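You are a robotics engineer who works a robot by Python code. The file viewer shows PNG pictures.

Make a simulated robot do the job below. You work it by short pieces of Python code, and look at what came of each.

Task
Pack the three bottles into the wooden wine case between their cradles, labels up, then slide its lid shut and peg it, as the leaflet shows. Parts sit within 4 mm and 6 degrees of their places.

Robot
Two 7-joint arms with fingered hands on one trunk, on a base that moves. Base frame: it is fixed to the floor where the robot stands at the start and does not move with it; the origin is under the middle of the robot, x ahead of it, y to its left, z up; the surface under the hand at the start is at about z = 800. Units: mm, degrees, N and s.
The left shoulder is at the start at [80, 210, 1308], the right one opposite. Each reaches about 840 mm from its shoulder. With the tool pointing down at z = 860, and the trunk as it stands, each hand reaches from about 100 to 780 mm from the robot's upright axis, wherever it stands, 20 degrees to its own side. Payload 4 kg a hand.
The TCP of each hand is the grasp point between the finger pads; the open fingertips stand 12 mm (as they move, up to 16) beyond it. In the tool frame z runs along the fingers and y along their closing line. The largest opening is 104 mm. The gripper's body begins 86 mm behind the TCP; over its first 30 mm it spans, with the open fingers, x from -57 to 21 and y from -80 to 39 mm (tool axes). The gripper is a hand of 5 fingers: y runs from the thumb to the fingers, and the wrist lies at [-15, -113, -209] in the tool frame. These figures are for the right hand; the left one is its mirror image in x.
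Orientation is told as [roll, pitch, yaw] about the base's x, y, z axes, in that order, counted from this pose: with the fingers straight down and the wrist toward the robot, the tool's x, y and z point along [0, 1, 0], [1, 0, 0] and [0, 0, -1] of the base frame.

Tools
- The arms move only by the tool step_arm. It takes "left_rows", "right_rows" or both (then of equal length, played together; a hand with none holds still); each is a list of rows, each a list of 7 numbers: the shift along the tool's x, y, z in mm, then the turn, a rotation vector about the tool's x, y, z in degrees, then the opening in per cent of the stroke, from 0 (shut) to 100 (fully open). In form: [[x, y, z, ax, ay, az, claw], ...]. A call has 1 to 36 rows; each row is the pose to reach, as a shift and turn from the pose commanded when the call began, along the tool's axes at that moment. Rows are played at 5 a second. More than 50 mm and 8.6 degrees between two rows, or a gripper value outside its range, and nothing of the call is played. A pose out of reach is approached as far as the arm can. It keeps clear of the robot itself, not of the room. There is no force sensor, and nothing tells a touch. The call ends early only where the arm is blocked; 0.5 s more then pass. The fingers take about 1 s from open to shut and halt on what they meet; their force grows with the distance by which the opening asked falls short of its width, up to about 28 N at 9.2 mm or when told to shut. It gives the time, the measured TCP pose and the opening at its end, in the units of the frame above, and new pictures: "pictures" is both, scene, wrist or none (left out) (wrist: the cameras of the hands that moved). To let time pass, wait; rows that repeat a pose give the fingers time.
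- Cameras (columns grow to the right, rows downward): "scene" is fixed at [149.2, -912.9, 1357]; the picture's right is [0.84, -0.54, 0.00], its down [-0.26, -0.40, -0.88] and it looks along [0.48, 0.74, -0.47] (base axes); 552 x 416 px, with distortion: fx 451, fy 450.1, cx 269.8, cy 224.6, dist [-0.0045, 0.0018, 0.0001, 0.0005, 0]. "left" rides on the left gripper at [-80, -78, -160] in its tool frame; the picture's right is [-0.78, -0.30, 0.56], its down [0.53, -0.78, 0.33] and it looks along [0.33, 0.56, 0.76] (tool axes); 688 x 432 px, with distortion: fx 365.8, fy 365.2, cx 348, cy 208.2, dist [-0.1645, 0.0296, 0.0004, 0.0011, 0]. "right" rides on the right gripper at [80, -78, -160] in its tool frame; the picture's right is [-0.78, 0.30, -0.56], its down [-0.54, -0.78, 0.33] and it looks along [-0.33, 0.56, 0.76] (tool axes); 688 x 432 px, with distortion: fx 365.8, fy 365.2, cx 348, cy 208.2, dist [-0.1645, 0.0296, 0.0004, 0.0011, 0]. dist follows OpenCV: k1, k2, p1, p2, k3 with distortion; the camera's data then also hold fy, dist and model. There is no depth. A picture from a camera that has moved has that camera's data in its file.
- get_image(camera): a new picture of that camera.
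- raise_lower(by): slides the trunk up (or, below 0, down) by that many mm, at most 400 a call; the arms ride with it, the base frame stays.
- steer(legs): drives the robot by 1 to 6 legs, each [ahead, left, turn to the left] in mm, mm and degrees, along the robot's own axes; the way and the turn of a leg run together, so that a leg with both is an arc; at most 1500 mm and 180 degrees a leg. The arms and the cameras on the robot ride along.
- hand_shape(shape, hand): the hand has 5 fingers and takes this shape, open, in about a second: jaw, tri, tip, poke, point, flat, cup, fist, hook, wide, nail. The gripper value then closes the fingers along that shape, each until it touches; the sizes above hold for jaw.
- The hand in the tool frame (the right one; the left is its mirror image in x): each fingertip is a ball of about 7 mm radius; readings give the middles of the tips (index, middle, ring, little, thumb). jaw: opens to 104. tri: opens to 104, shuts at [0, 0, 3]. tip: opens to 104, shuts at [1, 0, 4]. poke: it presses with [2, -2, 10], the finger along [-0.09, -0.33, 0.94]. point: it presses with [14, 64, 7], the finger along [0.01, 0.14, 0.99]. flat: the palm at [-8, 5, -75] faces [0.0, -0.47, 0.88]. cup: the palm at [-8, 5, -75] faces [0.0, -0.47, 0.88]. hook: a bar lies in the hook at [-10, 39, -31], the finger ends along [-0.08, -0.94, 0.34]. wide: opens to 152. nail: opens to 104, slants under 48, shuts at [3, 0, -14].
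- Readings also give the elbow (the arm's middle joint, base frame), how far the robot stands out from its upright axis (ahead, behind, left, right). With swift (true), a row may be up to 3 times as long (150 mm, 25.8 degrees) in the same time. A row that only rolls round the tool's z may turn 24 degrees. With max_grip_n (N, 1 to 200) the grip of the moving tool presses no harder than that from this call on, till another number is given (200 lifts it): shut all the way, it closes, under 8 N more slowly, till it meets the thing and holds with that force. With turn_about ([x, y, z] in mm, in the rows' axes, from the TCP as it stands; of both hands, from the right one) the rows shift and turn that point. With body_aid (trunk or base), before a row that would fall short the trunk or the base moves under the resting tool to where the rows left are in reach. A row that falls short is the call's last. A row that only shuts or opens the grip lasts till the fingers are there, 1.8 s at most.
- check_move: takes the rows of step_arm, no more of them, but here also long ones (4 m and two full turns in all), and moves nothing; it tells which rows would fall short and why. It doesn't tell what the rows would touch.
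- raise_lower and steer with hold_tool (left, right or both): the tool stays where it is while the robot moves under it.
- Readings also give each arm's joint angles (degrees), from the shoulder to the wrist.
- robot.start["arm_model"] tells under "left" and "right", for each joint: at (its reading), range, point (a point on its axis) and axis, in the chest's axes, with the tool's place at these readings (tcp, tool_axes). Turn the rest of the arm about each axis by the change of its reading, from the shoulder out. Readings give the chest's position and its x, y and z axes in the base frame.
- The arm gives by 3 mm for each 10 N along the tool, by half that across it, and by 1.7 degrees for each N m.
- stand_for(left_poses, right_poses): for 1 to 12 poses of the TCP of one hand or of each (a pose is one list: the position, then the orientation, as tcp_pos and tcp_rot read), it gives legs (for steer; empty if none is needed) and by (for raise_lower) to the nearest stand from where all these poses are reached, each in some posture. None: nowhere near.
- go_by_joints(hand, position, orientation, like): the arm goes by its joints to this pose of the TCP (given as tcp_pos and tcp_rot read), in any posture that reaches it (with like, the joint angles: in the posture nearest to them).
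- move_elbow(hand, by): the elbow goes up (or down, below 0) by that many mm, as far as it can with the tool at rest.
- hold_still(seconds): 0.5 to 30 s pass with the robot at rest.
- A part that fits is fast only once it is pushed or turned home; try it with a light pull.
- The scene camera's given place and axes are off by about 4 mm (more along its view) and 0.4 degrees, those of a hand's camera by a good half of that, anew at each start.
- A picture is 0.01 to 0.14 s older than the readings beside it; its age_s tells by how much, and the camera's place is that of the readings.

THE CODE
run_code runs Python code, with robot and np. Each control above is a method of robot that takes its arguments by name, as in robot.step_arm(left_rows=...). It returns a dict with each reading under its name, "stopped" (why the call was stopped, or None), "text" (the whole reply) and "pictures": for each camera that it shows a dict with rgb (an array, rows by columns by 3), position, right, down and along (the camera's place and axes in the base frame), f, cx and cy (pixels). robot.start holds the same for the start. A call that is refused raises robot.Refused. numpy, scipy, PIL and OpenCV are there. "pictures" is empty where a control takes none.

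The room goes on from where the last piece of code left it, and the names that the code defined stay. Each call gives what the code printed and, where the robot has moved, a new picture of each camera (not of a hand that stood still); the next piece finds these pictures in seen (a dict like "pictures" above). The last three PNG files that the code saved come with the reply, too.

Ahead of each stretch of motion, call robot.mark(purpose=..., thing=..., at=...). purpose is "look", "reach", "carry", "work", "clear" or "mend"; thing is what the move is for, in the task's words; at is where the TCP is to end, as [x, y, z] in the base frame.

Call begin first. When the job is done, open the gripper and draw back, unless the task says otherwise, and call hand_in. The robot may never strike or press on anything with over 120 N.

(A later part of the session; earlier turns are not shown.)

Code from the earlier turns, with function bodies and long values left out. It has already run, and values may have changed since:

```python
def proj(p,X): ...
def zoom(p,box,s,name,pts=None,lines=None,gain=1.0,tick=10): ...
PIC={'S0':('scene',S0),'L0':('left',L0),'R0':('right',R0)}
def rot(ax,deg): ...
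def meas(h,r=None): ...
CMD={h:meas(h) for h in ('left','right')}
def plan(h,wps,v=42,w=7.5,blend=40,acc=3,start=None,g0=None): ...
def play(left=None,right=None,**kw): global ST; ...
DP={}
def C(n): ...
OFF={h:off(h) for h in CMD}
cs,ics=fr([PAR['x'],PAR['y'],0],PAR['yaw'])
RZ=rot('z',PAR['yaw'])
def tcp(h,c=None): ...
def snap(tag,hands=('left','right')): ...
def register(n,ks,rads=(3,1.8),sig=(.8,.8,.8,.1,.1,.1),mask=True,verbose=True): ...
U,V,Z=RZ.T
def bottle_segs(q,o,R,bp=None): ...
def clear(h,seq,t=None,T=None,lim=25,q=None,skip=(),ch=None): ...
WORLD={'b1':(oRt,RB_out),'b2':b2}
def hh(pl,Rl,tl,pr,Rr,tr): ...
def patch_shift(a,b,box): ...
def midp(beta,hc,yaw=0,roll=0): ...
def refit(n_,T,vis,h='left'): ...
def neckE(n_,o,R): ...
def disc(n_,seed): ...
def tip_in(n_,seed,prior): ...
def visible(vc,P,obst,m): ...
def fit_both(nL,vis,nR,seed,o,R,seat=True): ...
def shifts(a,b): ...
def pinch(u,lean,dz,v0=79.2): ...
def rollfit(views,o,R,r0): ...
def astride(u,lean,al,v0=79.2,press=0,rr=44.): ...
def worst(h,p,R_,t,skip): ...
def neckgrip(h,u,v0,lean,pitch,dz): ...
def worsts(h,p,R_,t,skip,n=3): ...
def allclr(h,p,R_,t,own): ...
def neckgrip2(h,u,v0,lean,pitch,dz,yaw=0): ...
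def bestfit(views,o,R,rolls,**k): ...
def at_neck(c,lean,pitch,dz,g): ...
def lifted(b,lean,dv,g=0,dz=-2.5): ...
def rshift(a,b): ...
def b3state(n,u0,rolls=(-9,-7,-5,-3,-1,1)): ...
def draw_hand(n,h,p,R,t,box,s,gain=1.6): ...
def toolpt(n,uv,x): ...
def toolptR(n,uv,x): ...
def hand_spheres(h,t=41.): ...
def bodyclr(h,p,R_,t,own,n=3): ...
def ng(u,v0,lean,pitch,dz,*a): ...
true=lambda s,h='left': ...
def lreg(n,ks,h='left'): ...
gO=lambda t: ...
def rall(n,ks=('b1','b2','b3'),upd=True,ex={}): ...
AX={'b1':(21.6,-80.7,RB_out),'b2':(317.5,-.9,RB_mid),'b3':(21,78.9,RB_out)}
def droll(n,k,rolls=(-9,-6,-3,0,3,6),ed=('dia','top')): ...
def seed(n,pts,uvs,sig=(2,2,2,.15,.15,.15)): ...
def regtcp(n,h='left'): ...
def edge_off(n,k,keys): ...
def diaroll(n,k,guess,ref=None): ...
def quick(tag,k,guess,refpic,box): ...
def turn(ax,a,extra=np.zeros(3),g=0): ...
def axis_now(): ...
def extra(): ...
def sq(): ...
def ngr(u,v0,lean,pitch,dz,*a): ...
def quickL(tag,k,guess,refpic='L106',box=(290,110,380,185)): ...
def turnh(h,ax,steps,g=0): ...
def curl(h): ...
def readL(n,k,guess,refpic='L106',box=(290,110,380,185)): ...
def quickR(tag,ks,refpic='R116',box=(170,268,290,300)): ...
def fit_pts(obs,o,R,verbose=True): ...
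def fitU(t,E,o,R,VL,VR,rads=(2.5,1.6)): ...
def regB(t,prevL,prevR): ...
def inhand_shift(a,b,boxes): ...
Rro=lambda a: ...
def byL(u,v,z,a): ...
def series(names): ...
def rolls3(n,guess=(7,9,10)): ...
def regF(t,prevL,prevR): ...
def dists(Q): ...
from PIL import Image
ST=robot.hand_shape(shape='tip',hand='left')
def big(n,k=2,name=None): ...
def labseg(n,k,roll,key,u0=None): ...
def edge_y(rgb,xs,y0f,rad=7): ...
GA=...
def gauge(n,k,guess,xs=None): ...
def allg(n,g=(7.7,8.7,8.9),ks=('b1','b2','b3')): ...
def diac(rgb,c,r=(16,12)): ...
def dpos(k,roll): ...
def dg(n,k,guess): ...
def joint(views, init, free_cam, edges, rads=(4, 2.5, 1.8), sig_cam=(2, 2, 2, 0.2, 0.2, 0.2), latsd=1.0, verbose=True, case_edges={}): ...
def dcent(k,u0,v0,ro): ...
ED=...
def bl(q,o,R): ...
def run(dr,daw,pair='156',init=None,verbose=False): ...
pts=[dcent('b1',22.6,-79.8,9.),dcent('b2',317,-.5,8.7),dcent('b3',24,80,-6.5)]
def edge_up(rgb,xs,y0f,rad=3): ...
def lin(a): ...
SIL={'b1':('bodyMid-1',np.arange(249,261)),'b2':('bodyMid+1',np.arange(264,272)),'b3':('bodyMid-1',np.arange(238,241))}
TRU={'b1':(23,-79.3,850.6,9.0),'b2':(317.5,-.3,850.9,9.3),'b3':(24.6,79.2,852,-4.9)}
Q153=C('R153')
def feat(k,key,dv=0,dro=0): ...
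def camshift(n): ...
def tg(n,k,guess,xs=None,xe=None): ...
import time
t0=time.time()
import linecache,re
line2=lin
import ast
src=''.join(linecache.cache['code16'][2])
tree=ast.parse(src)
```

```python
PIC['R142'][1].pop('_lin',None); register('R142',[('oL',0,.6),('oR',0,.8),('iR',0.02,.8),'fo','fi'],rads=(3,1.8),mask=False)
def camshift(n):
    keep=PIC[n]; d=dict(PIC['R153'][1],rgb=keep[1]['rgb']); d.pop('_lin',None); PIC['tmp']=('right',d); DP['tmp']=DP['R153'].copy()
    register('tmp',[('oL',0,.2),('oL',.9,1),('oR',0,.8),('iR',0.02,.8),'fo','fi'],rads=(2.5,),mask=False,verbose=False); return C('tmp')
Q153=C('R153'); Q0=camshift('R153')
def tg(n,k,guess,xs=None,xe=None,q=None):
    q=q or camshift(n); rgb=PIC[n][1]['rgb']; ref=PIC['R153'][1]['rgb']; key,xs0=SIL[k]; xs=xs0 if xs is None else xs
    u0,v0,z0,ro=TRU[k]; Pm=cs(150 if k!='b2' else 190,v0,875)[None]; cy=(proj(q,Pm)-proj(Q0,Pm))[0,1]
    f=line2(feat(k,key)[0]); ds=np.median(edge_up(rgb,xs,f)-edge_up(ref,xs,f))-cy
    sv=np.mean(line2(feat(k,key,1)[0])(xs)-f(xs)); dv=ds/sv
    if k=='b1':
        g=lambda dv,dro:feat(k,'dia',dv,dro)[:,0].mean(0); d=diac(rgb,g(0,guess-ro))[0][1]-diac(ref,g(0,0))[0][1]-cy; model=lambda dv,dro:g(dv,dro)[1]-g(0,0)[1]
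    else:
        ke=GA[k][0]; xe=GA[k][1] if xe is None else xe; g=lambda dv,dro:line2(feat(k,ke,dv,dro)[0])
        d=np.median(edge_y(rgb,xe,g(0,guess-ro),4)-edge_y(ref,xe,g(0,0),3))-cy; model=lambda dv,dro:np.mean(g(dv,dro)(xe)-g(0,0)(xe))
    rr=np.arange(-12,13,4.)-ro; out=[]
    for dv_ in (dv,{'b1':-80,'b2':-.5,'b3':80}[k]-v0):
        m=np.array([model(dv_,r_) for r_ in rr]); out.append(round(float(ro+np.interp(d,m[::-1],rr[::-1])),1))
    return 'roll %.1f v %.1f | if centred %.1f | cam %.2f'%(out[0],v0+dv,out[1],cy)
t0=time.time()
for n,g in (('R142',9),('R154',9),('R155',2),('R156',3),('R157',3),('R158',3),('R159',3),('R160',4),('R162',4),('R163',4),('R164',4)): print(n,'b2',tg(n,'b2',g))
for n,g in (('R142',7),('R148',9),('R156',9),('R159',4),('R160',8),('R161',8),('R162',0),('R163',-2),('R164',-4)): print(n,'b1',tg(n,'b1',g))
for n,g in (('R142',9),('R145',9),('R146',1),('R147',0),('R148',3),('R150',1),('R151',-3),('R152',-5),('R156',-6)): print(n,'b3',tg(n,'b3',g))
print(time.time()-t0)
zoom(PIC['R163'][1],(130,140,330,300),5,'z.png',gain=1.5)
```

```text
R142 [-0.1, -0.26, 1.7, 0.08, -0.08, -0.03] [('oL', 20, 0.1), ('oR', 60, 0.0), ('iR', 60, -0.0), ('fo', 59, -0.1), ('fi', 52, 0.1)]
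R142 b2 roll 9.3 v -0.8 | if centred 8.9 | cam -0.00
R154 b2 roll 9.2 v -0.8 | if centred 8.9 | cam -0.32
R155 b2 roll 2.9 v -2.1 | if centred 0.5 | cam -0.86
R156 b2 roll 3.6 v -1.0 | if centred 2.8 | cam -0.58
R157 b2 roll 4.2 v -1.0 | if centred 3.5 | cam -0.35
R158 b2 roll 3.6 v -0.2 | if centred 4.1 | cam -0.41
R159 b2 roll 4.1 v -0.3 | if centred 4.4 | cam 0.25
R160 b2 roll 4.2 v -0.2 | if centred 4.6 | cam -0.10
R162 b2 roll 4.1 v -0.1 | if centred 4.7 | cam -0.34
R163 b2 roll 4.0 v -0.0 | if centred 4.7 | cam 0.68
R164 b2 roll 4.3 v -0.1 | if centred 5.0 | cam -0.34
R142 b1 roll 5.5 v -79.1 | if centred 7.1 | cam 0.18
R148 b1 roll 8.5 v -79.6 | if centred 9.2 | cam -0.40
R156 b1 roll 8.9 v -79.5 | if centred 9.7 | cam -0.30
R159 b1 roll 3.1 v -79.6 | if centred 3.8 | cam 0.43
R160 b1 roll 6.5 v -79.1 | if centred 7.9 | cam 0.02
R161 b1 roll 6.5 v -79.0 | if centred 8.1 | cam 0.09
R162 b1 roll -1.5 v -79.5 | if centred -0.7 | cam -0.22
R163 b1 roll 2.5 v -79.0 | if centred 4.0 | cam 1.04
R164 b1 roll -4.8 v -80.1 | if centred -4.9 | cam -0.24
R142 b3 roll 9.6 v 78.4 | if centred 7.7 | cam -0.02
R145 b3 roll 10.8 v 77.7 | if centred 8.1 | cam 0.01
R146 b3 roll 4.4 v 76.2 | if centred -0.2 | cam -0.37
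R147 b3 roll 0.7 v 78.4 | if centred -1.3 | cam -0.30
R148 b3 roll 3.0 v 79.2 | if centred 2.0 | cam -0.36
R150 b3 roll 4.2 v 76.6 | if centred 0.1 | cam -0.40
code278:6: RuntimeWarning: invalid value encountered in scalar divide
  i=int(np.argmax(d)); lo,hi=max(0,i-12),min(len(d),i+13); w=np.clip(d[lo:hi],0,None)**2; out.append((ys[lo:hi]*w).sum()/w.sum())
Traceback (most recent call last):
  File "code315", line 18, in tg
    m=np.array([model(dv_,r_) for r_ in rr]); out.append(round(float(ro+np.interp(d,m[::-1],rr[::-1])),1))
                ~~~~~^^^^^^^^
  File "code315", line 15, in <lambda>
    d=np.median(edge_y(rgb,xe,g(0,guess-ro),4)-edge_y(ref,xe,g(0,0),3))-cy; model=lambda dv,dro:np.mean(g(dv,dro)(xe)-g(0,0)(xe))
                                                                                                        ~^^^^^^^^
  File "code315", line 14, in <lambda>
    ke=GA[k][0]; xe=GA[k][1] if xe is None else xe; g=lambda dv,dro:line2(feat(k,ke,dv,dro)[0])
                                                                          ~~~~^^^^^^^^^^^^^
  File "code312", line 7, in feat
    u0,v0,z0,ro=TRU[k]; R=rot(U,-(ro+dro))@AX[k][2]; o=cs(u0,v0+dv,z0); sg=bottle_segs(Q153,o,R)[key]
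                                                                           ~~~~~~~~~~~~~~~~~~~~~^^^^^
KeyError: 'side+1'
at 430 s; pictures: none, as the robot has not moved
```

```python
OFF['left']=(np.array([-2.3,0.,0.4]),np.eye(3))
robot.mark(purpose='mend',thing='middle bottle (label up)',at=list(map(float,neckgrip('left',248,-.5,-1,19,-10.5)[0])))
s=plan('left',[ng(200,-8,-2,12,-105,75,40),ng(248,-.5,-1,19,-88,75,40),ng(248,-.5,-1,19,-30,75,20),ng(248,-.5,-1,19,-10.5,75,8)],blend=20)
q=np.array(ST['left_joint angles'],float); clear('left',true(s),q=q,lim=12)
r=play(left=s); curl('left')
snap('165'); print(tg('R165','b2',4.5)); print(ics(tcp('left')[0]).round(1),ics(meas('left')[0]).round(1),ics(neckgrip('left',248,-.5,-1,19,-10.5)[0]).round(1))
print(gauge('R165','b3',-8,np.arange(162,200)), dg('R165','b1',-4))
```

```text
11 rows; closest: {('hand', 'b2'): (1.8, 10), ('hand', 'b1'): (7.7, 10), ('hand', 'b3'): (5.6, 10), ('hand', 'upB'): (7.2, 10)}
t 432.4 stopped None
left [770.3 -70.4 861.1] [ 19.   -0.7 -82.5] w 75.4 err [-1.2  1.2 -0.3] [0.3, 0.04, 0.05] q [-35.1  42.3  38.6  48.3  11.9 -61.2 -93. ] elb [401.9, 73.3, 1076.6]
tips [-0.3, 46.2, 4.1] [-0.1, -47.2, 2.1] curl -47.0
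roll 4.9 v -0.5 | if centred 4.9 | cam -0.30
[249.1   1.3 862.2] [249.3   0.7 861.1] [248.   -0.3 861.8]
(-9.5, 0.29, -0.2800000011920929) (-4.7, 246, -0.28)
at 432 s; pictures: scene, left
```

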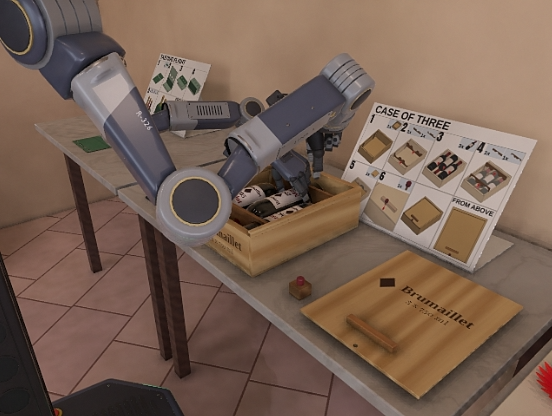

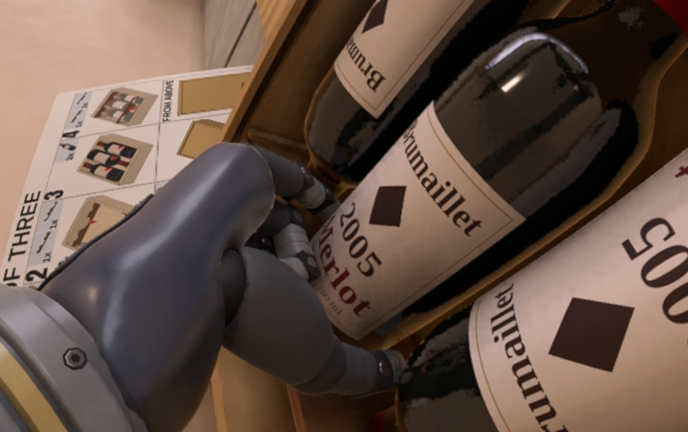

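```python
robot.mark(purpose='work',thing='middle bottle (label up)',at=list(map(float,neckgrip('left',248,-1.5,4,19,-10.5)[0])))
p0,R0=CMD['left']; P0=(p0.copy(),R0.copy()); ax=cs(248,-.5,851.3)-OFF['left'][0]+np.array([0,0,1.])
r=play(left=[(p0-V*.6,R0,0)]*4+turnh('left',ax,((-1.5,(0,-1.1,.6)),(-3.7,(0,-1.6,1.1)),(-5.2,(0,-1.9,1.1)))),max_grip_n=18); curl('left')
snap('166'); print(tg('R166','b2',0))
```

```text
t 434.9 stopped None
left [769.7 -73.7 862.3] [ 18.8   4.1 -82.9] w 63.2 err [-2.1  0.6 -0.2] [-0.12, 0.19, -0.34] q [-35.4  44.3  36.   46.2   6.  -61.3 -88.6] elb [402.9, 66.1, 1079.7]
tips [1.0, 40.1, 3.5] [0.6, -38.5, 2.6] curl -58.5
roll 0.2 v -1.9 | if centred -2.0 | cam -0.37
at 435 s; pictures: scene, left
```

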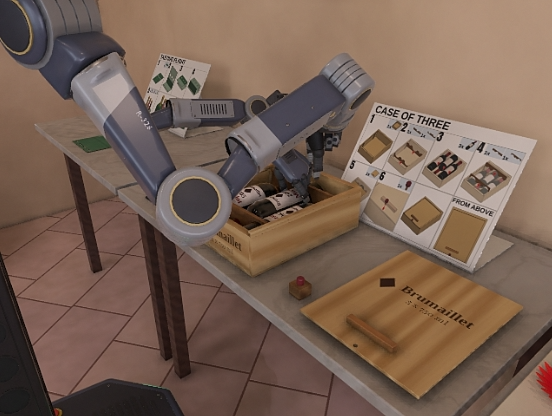

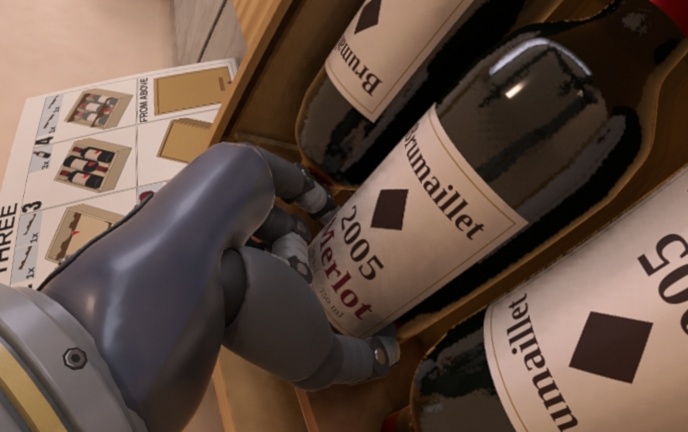

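```python
keep=CMD['left']; CMD['left']=P0
s=turnh('left',ax,((-6.3,(0,-1.9,.8)),)); CMD['left']=keep
p1,R1,_=s[0]
robot.mark(purpose='clear',thing='middle bottle (label up)',at=list(map(float,neckgrip('left',246,-1,3,19,-62)[0])))
s=s+[(p1,R1,0),(p1,R1,76),(p1,R1,76),(p1,R1,76)]+plan('left',[ng(248,-1.5,5,19,-25,76,9),ng(246,-1,3,19,-62,76,20)],v=14,blend=10,start=(p1,R1),g0=76)
r=play(left=s)
snap('167'); print(tg('R167','b2',-1)); print(gauge('R167','b3',-8,np.arange(162,200)), dg('R167','b1',-4), dg('R167','b2',-1))
```

```text
t 438.2 stopped None
left [767.4 -75.2 912.3] [ 19.    3.1 -82.6] w 79.7 err [-2.6  0.5 -0.5] [0.1, 0.01, -0.05] q [-37.9  45.2  36.8  55.2   4.8 -69.2 -85.6] elb [400.0, 54.5, 1087.0]
roll 1.1 v -0.4 | if centred 1.2 | cam -0.38
(-9.5, 0.29, -0.4300000071525574) (-5.1, 247, -0.43) (1.5, 147, -0.43)
at 438 s; pictures: scene, left
```

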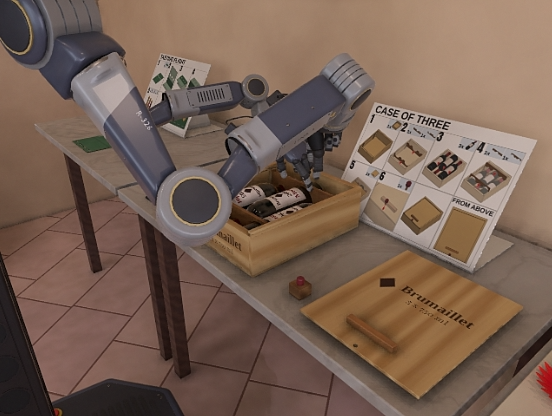

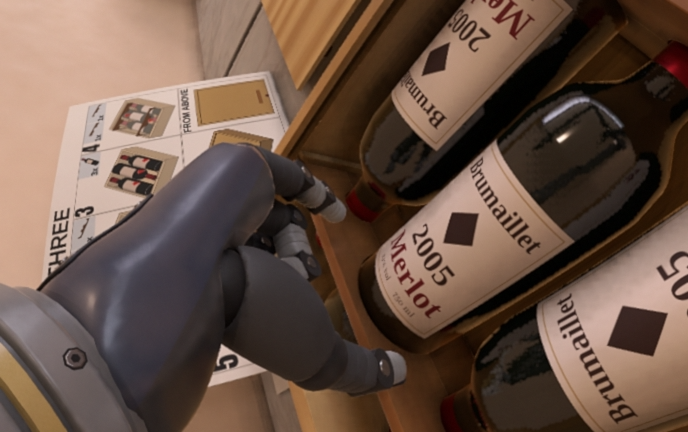

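```python
for u,pitch in ((87.5,-2.5),(87.5,-1),(88.5,-1),(86.5,-4)):
  for lean,dz in ((28,-11.5),(29,-11.5),(30,-11.5),(20,-11.5)):
    p,R=neckgrip('left',u,79.5,lean,pitch,dz); print(u,pitch,lean,dz,bodyclr('left',p,R,42,'b3',4))
print(WORLD['b2'][0],ics(WORLD['b2'][0]))
```

```text
87.5 -2.5 28 -11.5 b3 1.5@40,-10 b2 1.7@26,-43 upF 2.1@32,-62 wallL 3.2@-42,2
87.5 -2.5 29 -11.5 b2 0.7@26,-43 b3 1.5@40,-10 upF 1.9@32,-62 rib 3.6@-42,2
87.5 -2.5 30 -11.5 b2 -0.2@26,-43 b3 1.5@40,-10 upF 1.8@32,-62 rib 3.8@-42,2
87.5 -2.5 20 -11.5 wallL -0.3@-42,2 b3 1.5@40,-10 rib 1.6@-44,-14 upF 2.9@35,-51
87.5 -1 28 -11.5 upF 0.5@32,-62 b3 1.5@40,-10 b2 2.3@26,-43 wallL 3.2@-42,2
87.5 -1 29 -11.5 upF 0.2@32,-62 b2 1.4@26,-43 b3 1.5@40,-10 rib 3.6@-42,2
87.5 -1 30 -11.5 upF 0.1@32,-62 b2 0.4@26,-43 b3 1.5@40,-10 rib 3.9@-42,2
87.5 -1 20 -11.5 wallL -0.3@-42,2 rib 1.2@-45,-19 b3 1.5@40,-10 upF 1.5@35,-51
88.5 -1 28 -11.5 upF 1.5@32,-62 b3 1.5@40,-10 b2 2.0@26,-43 wallL 3.2@-42,2
88.5 -1 29 -11.5 b2 1.0@26,-43 upF 1.2@32,-62 b3 1.5@40,-10 wallL 3.7@-42,2
88.5 -1 30 -11.5 b2 0.0@26,-43 upF 1.1@32,-62 b3 1.5@40,-10 wallL 4.2@-42,2
88.5 -1 20 -11.5 wallL -0.3@-42,2 b3 1.5@40,-10 rib 2.0@-45,-19 upF 2.5@35,-51
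86.5 -4 28 -11.5 b2 1.5@26,-43 b3 1.5@40,-10 rib 2.4@-42,2 upF 2.7@32,-62
86.5 -4 29 -11.5 b2 0.5@26,-43 b3 1.5@40,-10 upF 2.5@32,-62 rib 2.7@-42,2
86.5 -4 30 -11.5 b2 -0.5@26,-43 b3 1.5@40,-10 upF 2.4@32,-62 rib 3.0@-42,2
86.5 -4 20 -11.5 wallL -0.3@-42,2 rib 0.9@-42,-3 b3 1.5@40,-10 upF 3.2@35,-51
[837.2 -61.9 851.3] [316.7   0.4 851.3]
at 438 s; pictures: none, as the robot has not moved
```

```python
OFF['left']=(RZ@np.array([-3.0,-0.2,-0.5]),np.eye(3))
robot.mark(purpose='mend',thing='left bottle (label up)',at=list(map(float,neckgrip('left',87.8,79.5,28,-2.5,-11.5)[0])))
s=plan('left',[(cs(215,10,952),neckgrip('left',215,0,10,12,0)[1],70,35),ng(108,79.5,26,0,-108,66.5,40),ng(87.8,79.5,28,-2.5,-88,66.5,30),ng(87.8,79.5,28,-2.5,-42,66.5,20)],blend=25)
q=np.array(ST['left_joint angles'],float); clear('left',true(s),q=q,lim=15); print(min(hh(p_,R_,7.5+g*.52,*CMD['right'],31)[0] for p_,R_,g in s))
r=play(left=s,max_grip_n=200)
snap('168'); print(ics(tcp('left')[0]).round(1),ics(meas('left')[0]).round(1),ics(neckgrip('left',87.8,79.5,28,-2.5,-42)[0]).round(1))
big('L168')
```

```text
9 rows; closest: {('hand', 'upF'): (5.2, 8), ('hand', 'b2'): (4.7, 8), ('hand', 'crF'): (13.7, 8), ('hand', 'b3'): (13.0, 8)}
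94.8
t 440.3 stopped None
left [603.9 -32.6 889.7] [ -2.8  28.2 -82.7] w 73.3 err [-1.6 -0.4  0.8] [0.16, 0.29, -0.01] q [-49.6  35.6  32.9  70.3  -9.7 -98.6 -61.3] elb [346.8, 60.9, 1051.7]
[ 88.6  59.5 888.5] [ 89.2  59.8 889.7] [ 87.8  59.8 888.4]
at 440 s; pictures: scene, left, L168.png
```

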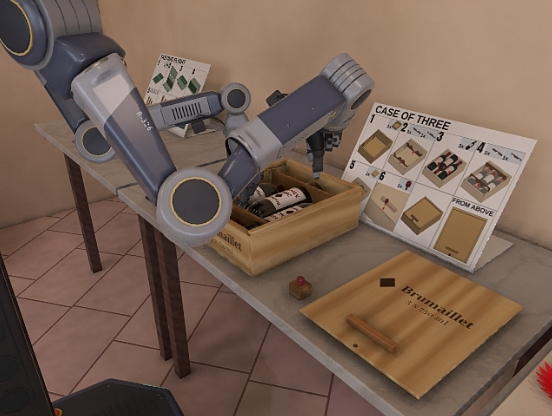

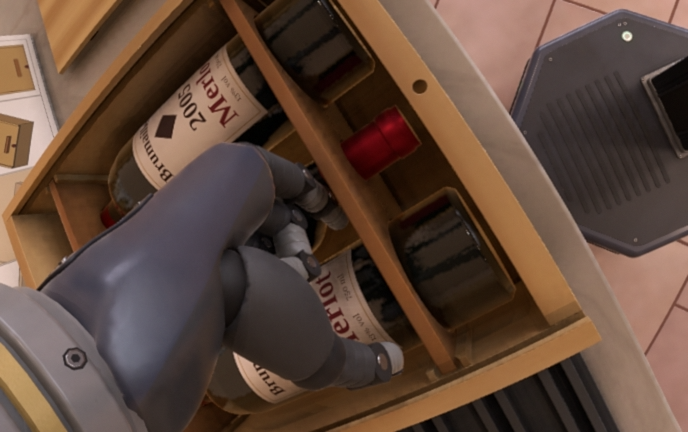

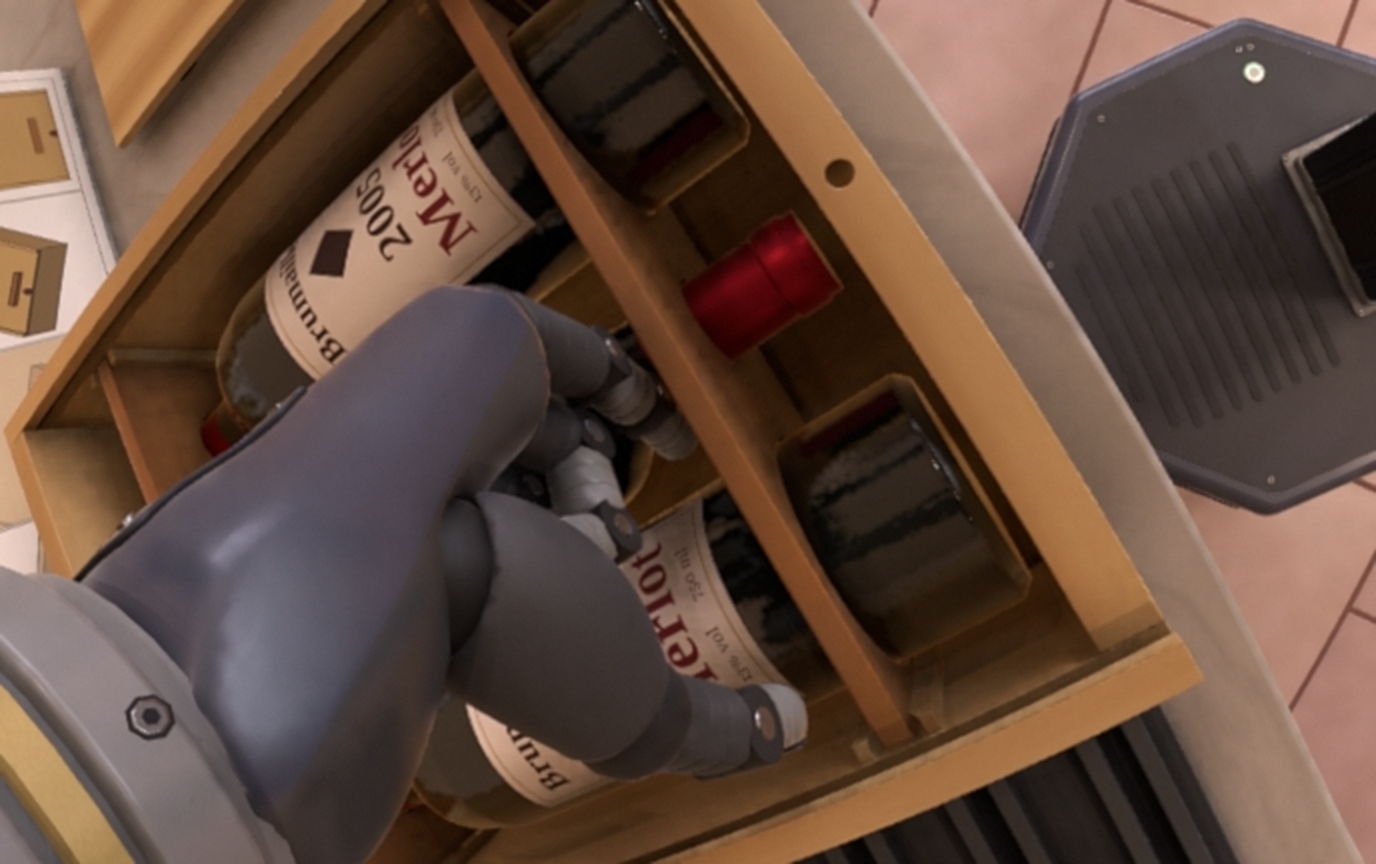

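```python
GA['b3']=('side+1',np.arange(235,241),8.9)
s=plan('left',[ng(87.8,79.5,28,-2.5,-24,66.5,12),ng(87.8,79.5,28,-2.5,-11.3,66.5,8)],v=12,blend=10)
p0,R0,_=s[-1]; P0=(p0.copy(),R0.copy()); ax=p0+R0@np.array([0,.5,11.3])
r=play(left=s+[(p0,R0,0)]*5); curl('left'); rp0=ST['left_tcp_rot'][1]
snap('169'); allg('R169',(-5,1,-9),ks=('b2','b3'))
```

```text
t 443.5 stopped None
left [601.6 -18.2 863.9] [ -2.6  27.9 -82.5] w 60.1 err [-2.  -0.3  2.1] [-0.11, 0.07, 0.09] q [-48.6  32.6  33.5  69.7  -8.2 -95.2 -62.9] elb [340.9, 72.5, 1043.3]
tips [0.4, 41.8, 3.9] [-0.3, -35.1, 3.6] curl -56.4
R169 {'b2': (1.8, 0.16), 'b3': (-10.0, 0.1)} ref -0.36
at 444 s; pictures: scene, left
```

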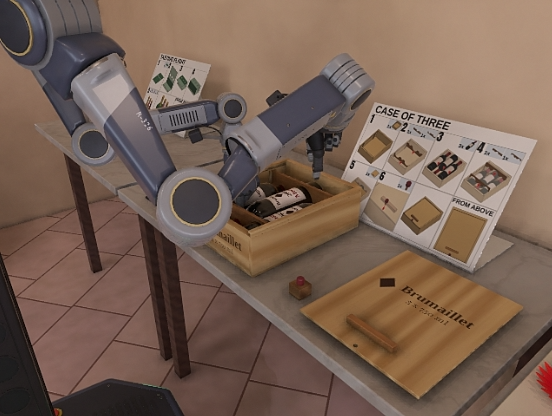

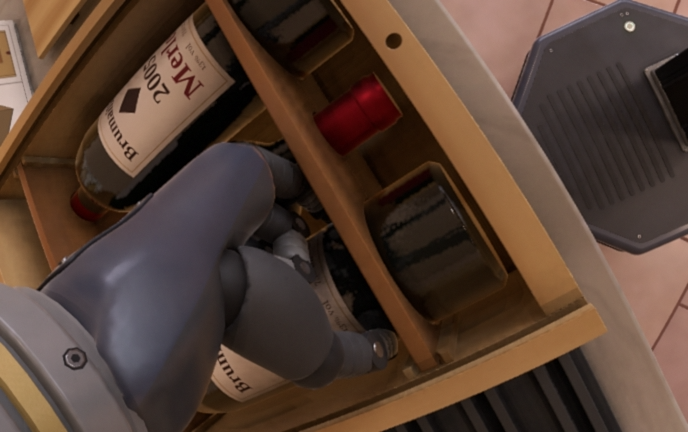

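```python
robot.mark(purpose='work',thing='left bottle (label up)',at=list(map(float,neckgrip('left',87.8,80.5,18.5,-2.5,-11.5)[0])))
ax=p0+R0@np.array([0,2.5,12.5])
r=play(left=turnh('left',ax,((1.5,(0,.2,.7)),(4.2,(0,.6,1.1)),(7.2,(0,1.,1.2)),(9.5,(0,1.3,1.2))))); curl('left'); print('hand turned',rp0-ST['left_tcp_rot'][1])
snap('170'); allg('R170',(-5,1,1),ks=('b2','b3'))
ims=[]
for n in ('L169','L170'):
    a=PIC[n][1]['rgb'][200:432,180:440].astype(np.float32); a=np.clip(255*(a/255)**.7,0,255).astype(np.uint8); ims.append(np.array(Image.fromarray(a).resize((780,696),Image.LANCZOS)))
Image.fromarray(np.hstack(ims)).save('z.png')
try: print(patch_shift(PIC['L169'][1],PIC['L170'][1],(222,366,256,402)))
except Exception as e: print(e)
```

```text
t 444.6 stopped None
left [601.6 -14.2 867.6] [ -2.3  19.1 -82.1] w 57.5 err [-1.6  0.3  4.2] [0.62, -0.11, 0.38] q [-48.1  28.7  37.   75.7   0.5 -94.1 -67. ] elb [328.4, 83.3, 1038.2]
tips [-1.5, 41.2, 3.9] [-0.4, -34.0, 2.8] curl -58.1
hand turned 8.799999999999997
R170 {'b2': (1.8, 0.13), 'b3': (-4.6, 0.07)} ref -0.16
[2.8299999237060547, -0.3100000023841858]
at 445 s; pictures: scene, left, z.png
```

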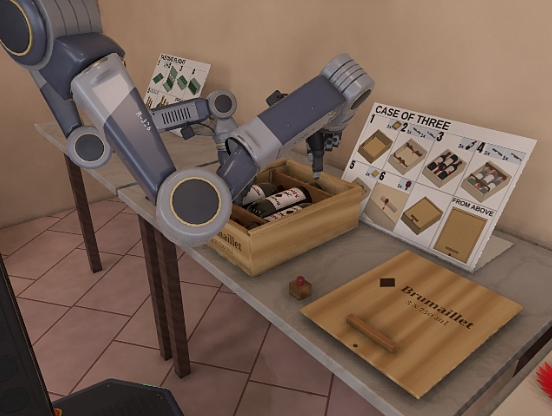

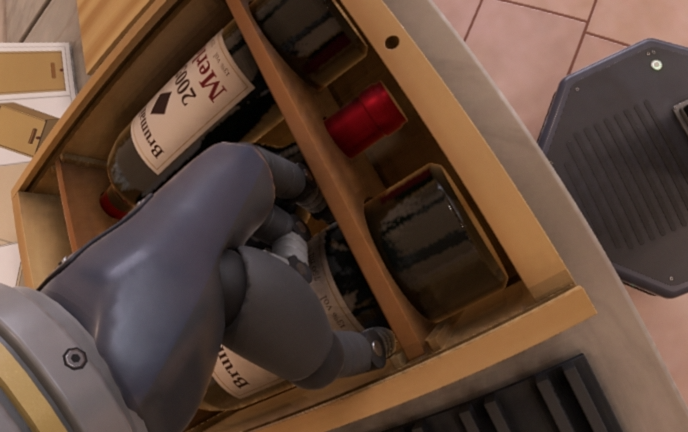

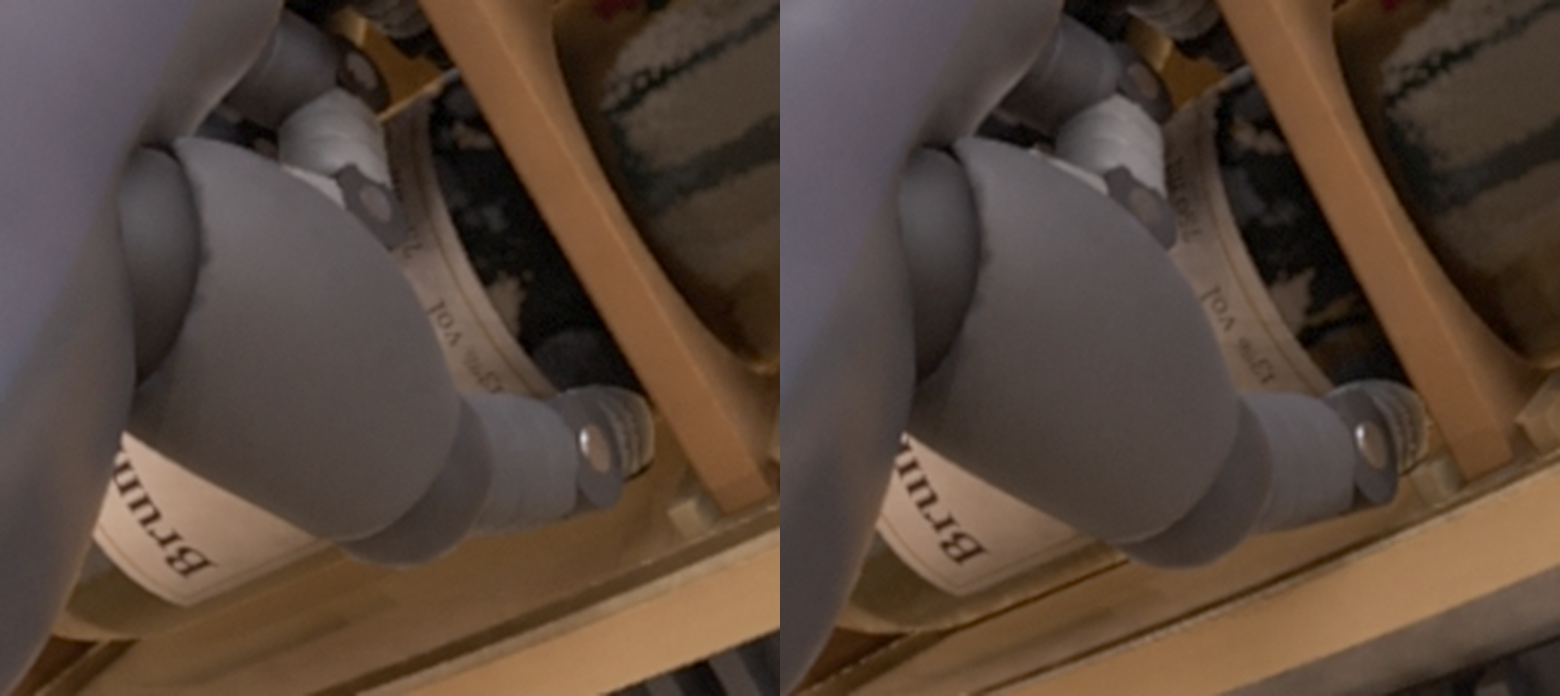

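```python
keep=CMD['left']; CMD['left']=P0
s=turnh('left',ax,((10.8,(0,1.3,2.6)),(13,(0,1.3,3.2)),(15,(0,1.3,3.2)))); CMD['left']=keep
r=play(left=s); curl('left'); print('hand turned',rp0-ST['left_tcp_rot'][1])
snap('171'); allg('R171',(-5,1,1),ks=('b2','b3'))
ims=[]
for n in ('L170','L171'):
    a=PIC[n][1]['rgb'][200:432,180:440].astype(np.float32); a=np.clip(255*(a/255)**.7,0,255).astype(np.uint8); ims.append(np.array(Image.fromarray(a).resize((780,696),Image.LANCZOS)))
Image.fromarray(np.hstack(ims)).save('z.png')
```

```text
t 445.6 stopped None
left [602.1 -12.7 868.3] [ -2.6  13.7 -82.6] w 55.9 err [-0.9  0.6  2.8] [0.68, 0.19, -0.03] q [-48.3  27.5  40.9  77.7   5.2 -93.9 -70.5] elb [323.8, 85.9, 1035.6]
tips [-1.0, 40.3, 4.2] [-1.5, -34.3, 2.5] curl -58.1
hand turned 14.2
R171 {'b2': (2.0, 0.17), 'b3': (-1.9, 0.1)} ref -0.33
at 446 s; pictures: scene, left, z.png
```

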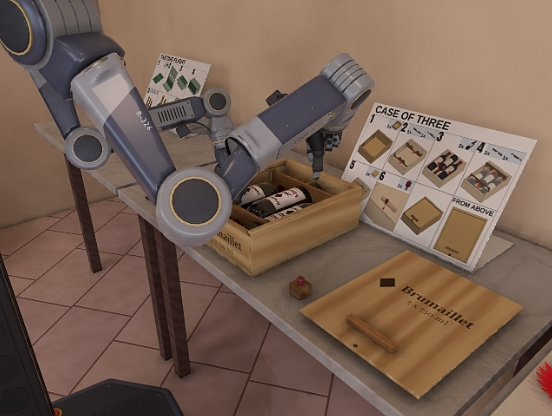

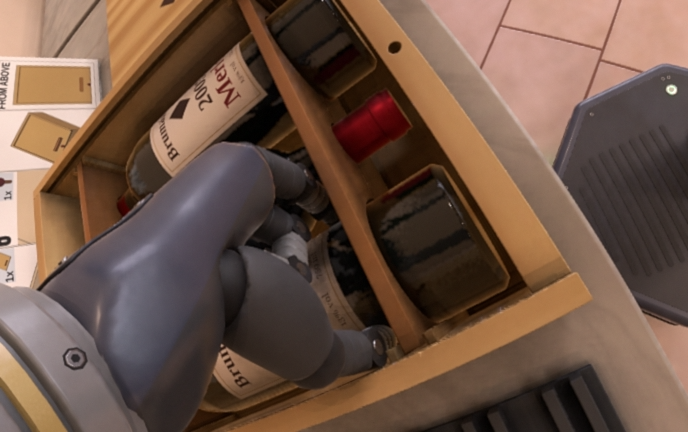

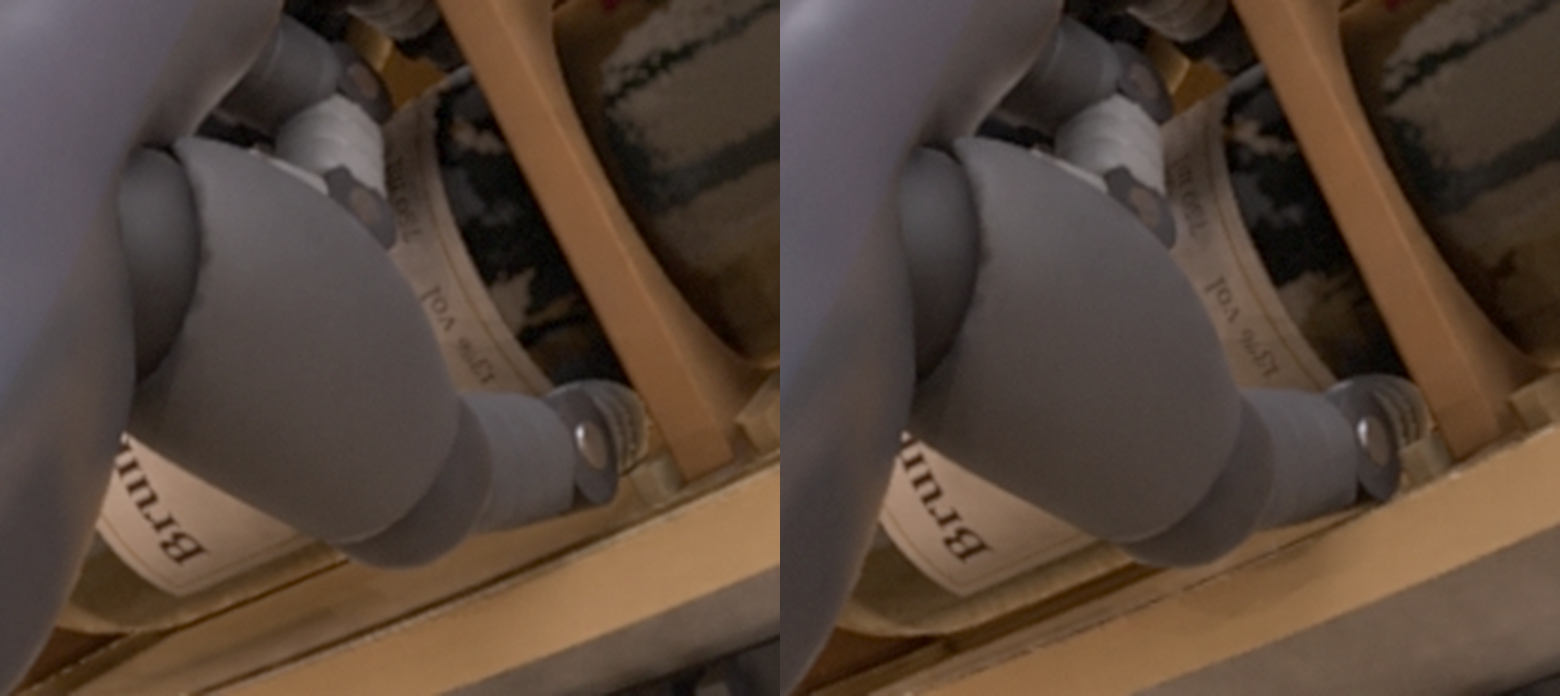

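```python
robot.mark(purpose='mend',thing='left bottle (label up)',at=list(map(float,neckgrip('left',87.8,79.,26,-2.5,-8.5)[0])))
p1,R1=CMD['left']
g0=ng(87.8,79.,26,-2.5,-12,67)
s=[(p1,R1,63),(p1,R1,63),ng(87.8,79.5,15,-2.5,-20,66),ng(87.8,79.2,21,-2.5,-19,67),ng(87.8,79.,26,-2.5,-16,67),g0]
r=play(left=s); curl('left')
snap('172',('right',)); allg('R172',(-5,1,-4),ks=('b2','b3'))
r=play(left=[g0[:2]+(0,)]*4,max_grip_n=4); curl('left')
snap('173',('right',)); allg('R173',(-5,1,-4),ks=('b2','b3'))
```

```text
t 448.6 stopped None
left [602.  -19.5 863.8] [ -2.6  26.6 -82.7] w 73.2 err [-1.7 -1.2  1.2] [0.58, 0.17, -0.11] q [-48.9  32.2  34.5  70.4  -7.2 -94.9 -63.6] elb [342.2, 72.6, 1044.1]
tips [-0.1, 42.5, 3.5] [-0.8, -44.9, 1.6] curl -46.7
R172 {'b2': (2.2, 0.16), 'b3': (-4.4, 0.04)} ref -0.48
t 450.8 stopped None
left [601.5 -19.3 863.7] [ -2.7  26.4 -82.8] w 65.1 err [-2.2 -1.   1.1] [0.37, 0.23, -0.17] q [-48.9  32.   34.6  70.5  -7.  -94.8 -63.8] elb [339.1, 74.0, 1045.0]
tips [-0.8, 41.4, 4.1] [-0.1, -39.7, 2.5] curl -53.7
R173 {'b2': (2.3, 0.12), 'b3': (-2.0, 0.06)} ref -0.64
at 451 s; pictures: scene, left
```

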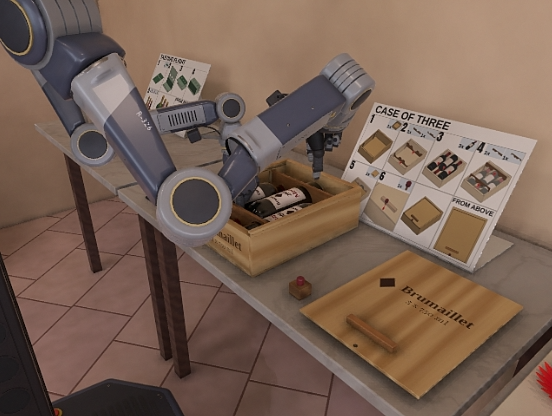

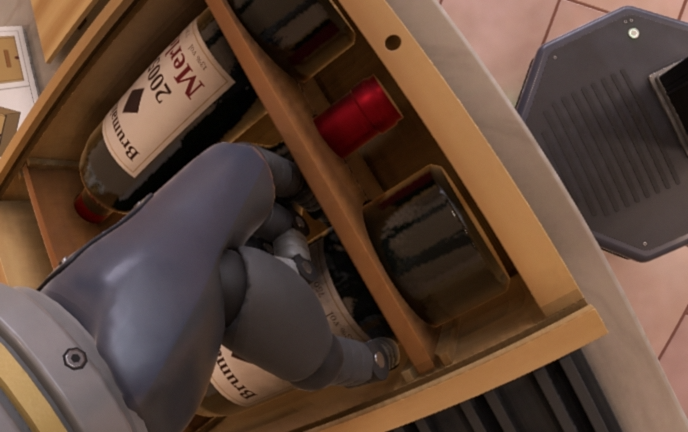

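```python
g1=ng(87.8,79.3,26,-2.5,-8.6,0)
r=play(left=[g1,g1]); curl('left')
p0,R0=CMD['left']; P0=(p0.copy(),R0.copy()); ax=p0+R0@np.array([0,1.,10.5])
robot.mark(purpose='work',thing='left bottle (label up)',at=list(map(float,neckgrip('left',87.8,80.3,22,-2.5,-9)[0])))
r=play(left=[(p0,R0,0)]*4,max_grip_n=200); curl('left'); rp0=ST['left_tcp_rot'][1]
snap('174'); allg('R174',(-5,2,-2),ks=('b2','b3'))
```

```text
t 451.3 stopped None
left [603.  -18.1 863.5] [ -2.6  26.2 -82.6] w 67.1 err [-0.4 -1.5  4. ] [0.19, 0.11, -0.01] q [-48.8  31.8  34.6  70.6  -6.8 -94.5 -63.9] elb [336.7, 72.0, 1043.0]
tips [-0.8, 41.4, 4.1] [-0.1, -39.7, 2.5] curl -54.7
t 452.4 stopped None
left [603.2 -17.6 863.5] [ -2.5  26.3 -82.6] w 59.5 err [-0.2 -1.   4. ] [0.3, 0.04, -0.05] q [-48.8  31.8  34.6  70.6  -6.9 -94.6 -63.9] elb [336.7, 72.0, 1043.0]
tips [-1.1, 39.8, 4.4] [0.2, -37.9, 2.5] curl -58.0
R174 {'b2': (2.8, 0.13), 'b3': (-2.7, 0.03)} ref -0.6
at 453 s; pictures: scene, left
```

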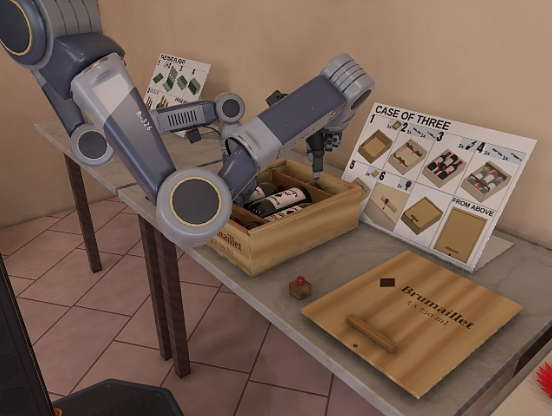

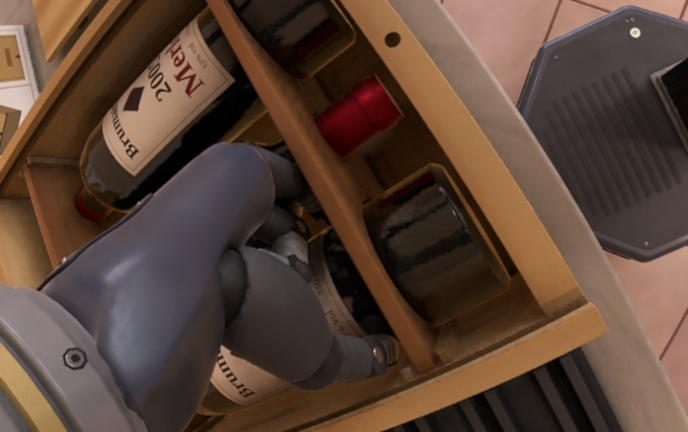

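```python
ax=p0+R0@np.array([0,1.,9.5])
r=play(left=turnh('left',ax,((.8,(0,-.6,2.5)),(2.8,(0,-.3,3.6)),(5,(0,0.2,3.8))))); curl('left'); print('hand turned',rp0-ST['left_tcp_rot'][1])
snap('175'); allg('R175',(-5,2,2),ks=('b2','b3'))
ims=[]
for n in ('L174','L175'):
    a=PIC[n][1]['rgb'][200:432,180:440].astype(np.float32); a=np.clip(255*(a/255)**.7,0,255).astype(np.uint8); ims.append(np.array(Image.fromarray(a).resize((780,696),Image.LANCZOS)))
Image.fromarray(np.hstack(ims)).save('z.png')
```

```text
t 457.3 stopped None
left [600.9 -15.3 864.8] [ -2.6  21.4 -82.7] w 57.9 err [-2.4  0.3  1.2] [0.38, 0.14, -0.12] q [-48.5  29.7  36.5  73.9  -2.  -94.3 -66.3] elb [330.2, 78.8, 1037.8]
tips [-0.5, 40.5, 3.8] [0.2, -37.2, 2.8] curl -57.6
hand turned 4.900000000000002
R175 {'b2': (3.3, 0.07), 'b3': (2.4, 0.04)} ref -1.18
at 457 s; pictures: scene, left, z.png
```

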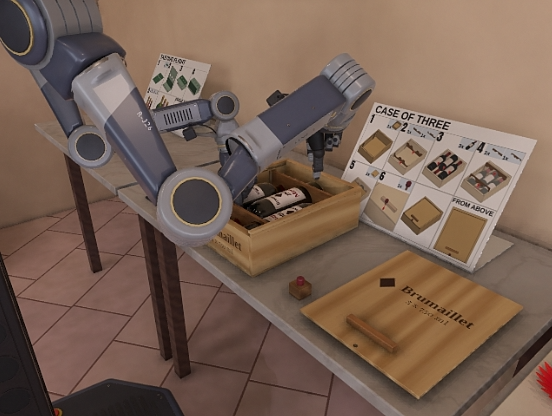

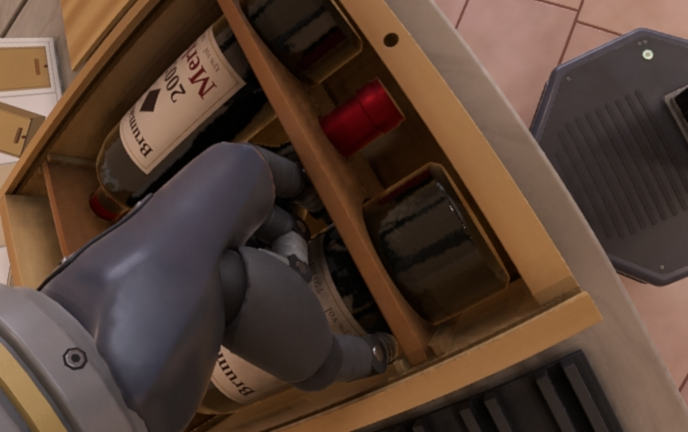

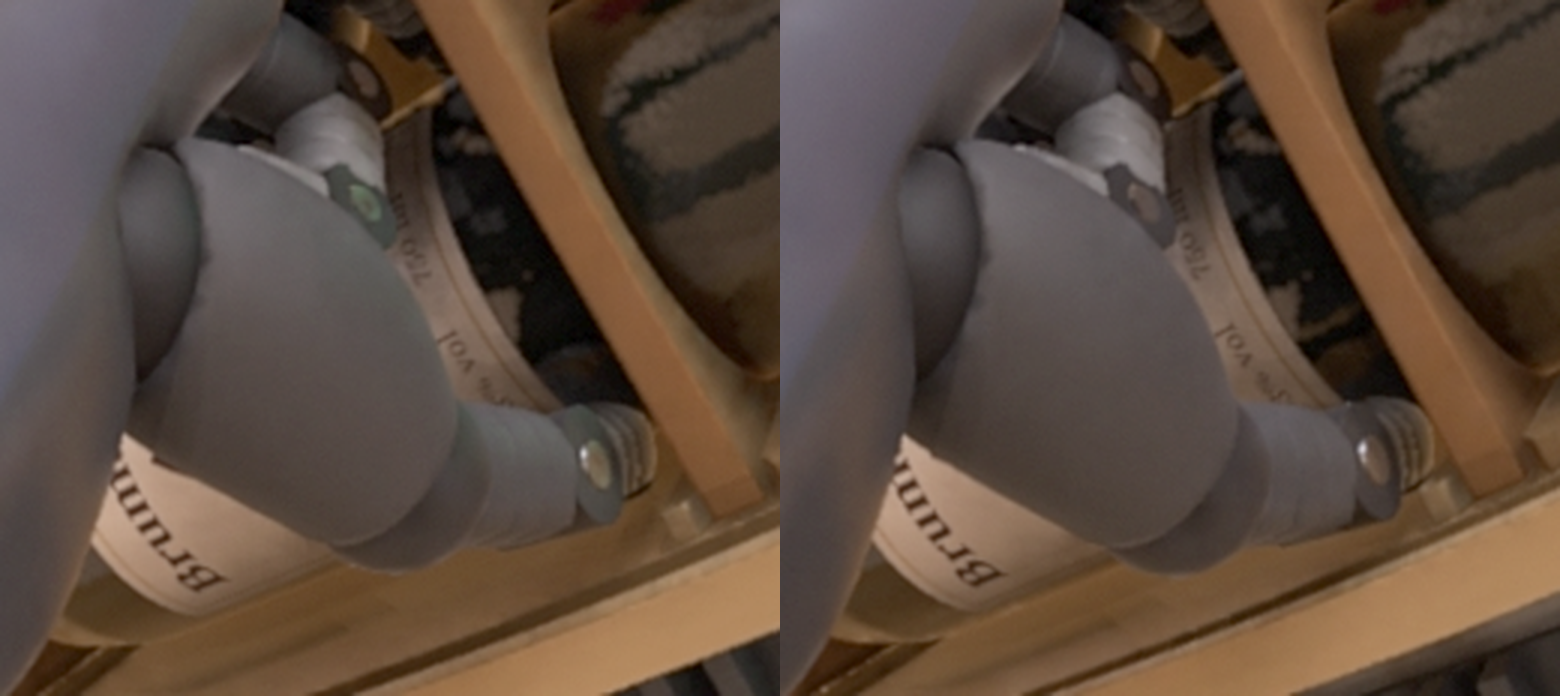

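```python
p1,R1=CMD['left']
robot.mark(purpose='clear',thing='left bottle (label up)',at=list(map(float,neckgrip('left',87.8,79.5,18,-2.5,-75)[0])))
s=[(p1,R1,68),(p1,R1,68)]+plan('left',[ng(87.8,79.8,21.4,-2.5,-24,68,9),ng(87.8,79.8,21,-2.5,-45,68,18),ng(90,75,16,-2.5,-85,68,30)],v=14,blend=10,start=(p1,R1),g0=68)
r=play(left=s)
snap('176'); GA['b2']=('side-1',np.arange(266,290),8.7); allg('R176',(-5,2,2),ks=('b2','b3')); print(tg('R176','b2',2),'|',tg('R176','b1',-6),dg('R176','b1',-6))
```

```text
t 460.1 stopped None
left [605.6 -39.9 934. ] [ -2.9  16.2 -82.7] w 71.0 err [-3.1  0.1  0.5] [0.15, 0.41, -0.04] q [ -49.6   35.5   37.7   80.3   -0.9 -103.1  -65.2] elb [346.3, 59.2, 1050.9]
R176 {'b2': (3.2, 0.11), 'b3': (1.9, 0.04)} ref -0.37
roll 3.1 v -0.1 | if centred 3.6 | cam -0.17 | roll -8.4 v -80.0 | if centred -8.4 | cam -0.02 (-8.2, 252, -0.37)
at 460 s; pictures: scene, left
```

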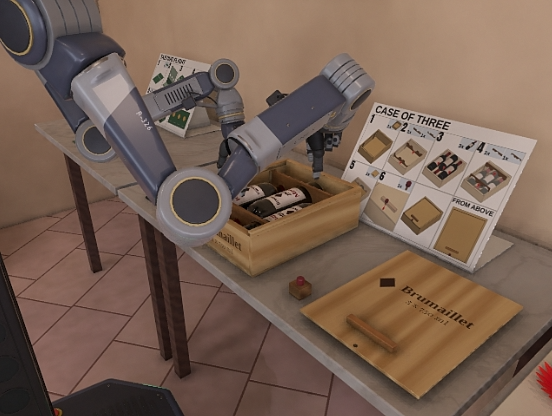

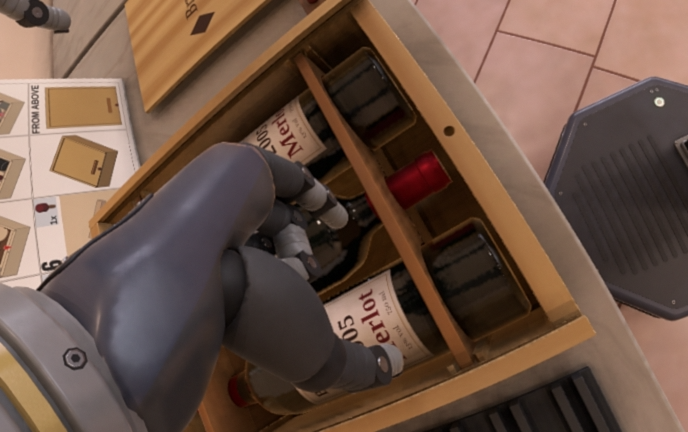

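```python
OFF['left']=(RZ@np.array([-3.0,-0.4,0.2]),np.eye(3))
robot.mark(purpose='mend',thing='right bottle (label up)',at=list(map(float,neckgrip('left',88.5,-79.9,-19.5,-2.5,-11.8)[0])))
s=plan('left',[(cs(92,0,950),neckgrip('left',88.5,0,-2,-2.5,0)[1],65,35),ng(88.5,-79.9,-19.5,-2.5,-85,65,30),ng(88.5,-79.9,-19.5,-2.5,-38,65,20)],blend=25)
q=np.array(ST['left_joint angles'],float); clear('left',true(s),q=q,lim=12); print(min(hh(p_,R_,7.5+g*.52,*CMD['right'],31)[0] for p_,R_,g in s))
r=play(left=s)
snap('177'); print(ics(tcp('left')[0]).round(1),ics(meas('left')[0]).round(1),ics(neckgrip('left',88.5,-79.9,-19.5,-2.5,-38)[0]).round(1))
```

```text
9 rows; closest: {('hand', 'upF'): (7.3, 8), ('hand', 'wallR'): (8.6, 8), ('hand', 'b2'): (9.7, 8), ('hand', 'b1'): (9.5, 8)}
77.8
t 462.3 stopped None
left [ 619.6 -157.2  887.4] [ -2.6 -19.2 -82.3] w 67.4 err [-3.   0.6  0.5] [0.28, 0.13, 0.21] q [-55.2  30.9  51.6  66.8  32.2 -76.4 -81.2] elb [315.6, 62.9, 1043.4]
[ 88.9 -65.5 887. ] [ 88.6 -65.8 887.4] [ 88.5 -67.2 887.1]
at 462 s; pictures: scene, left
```

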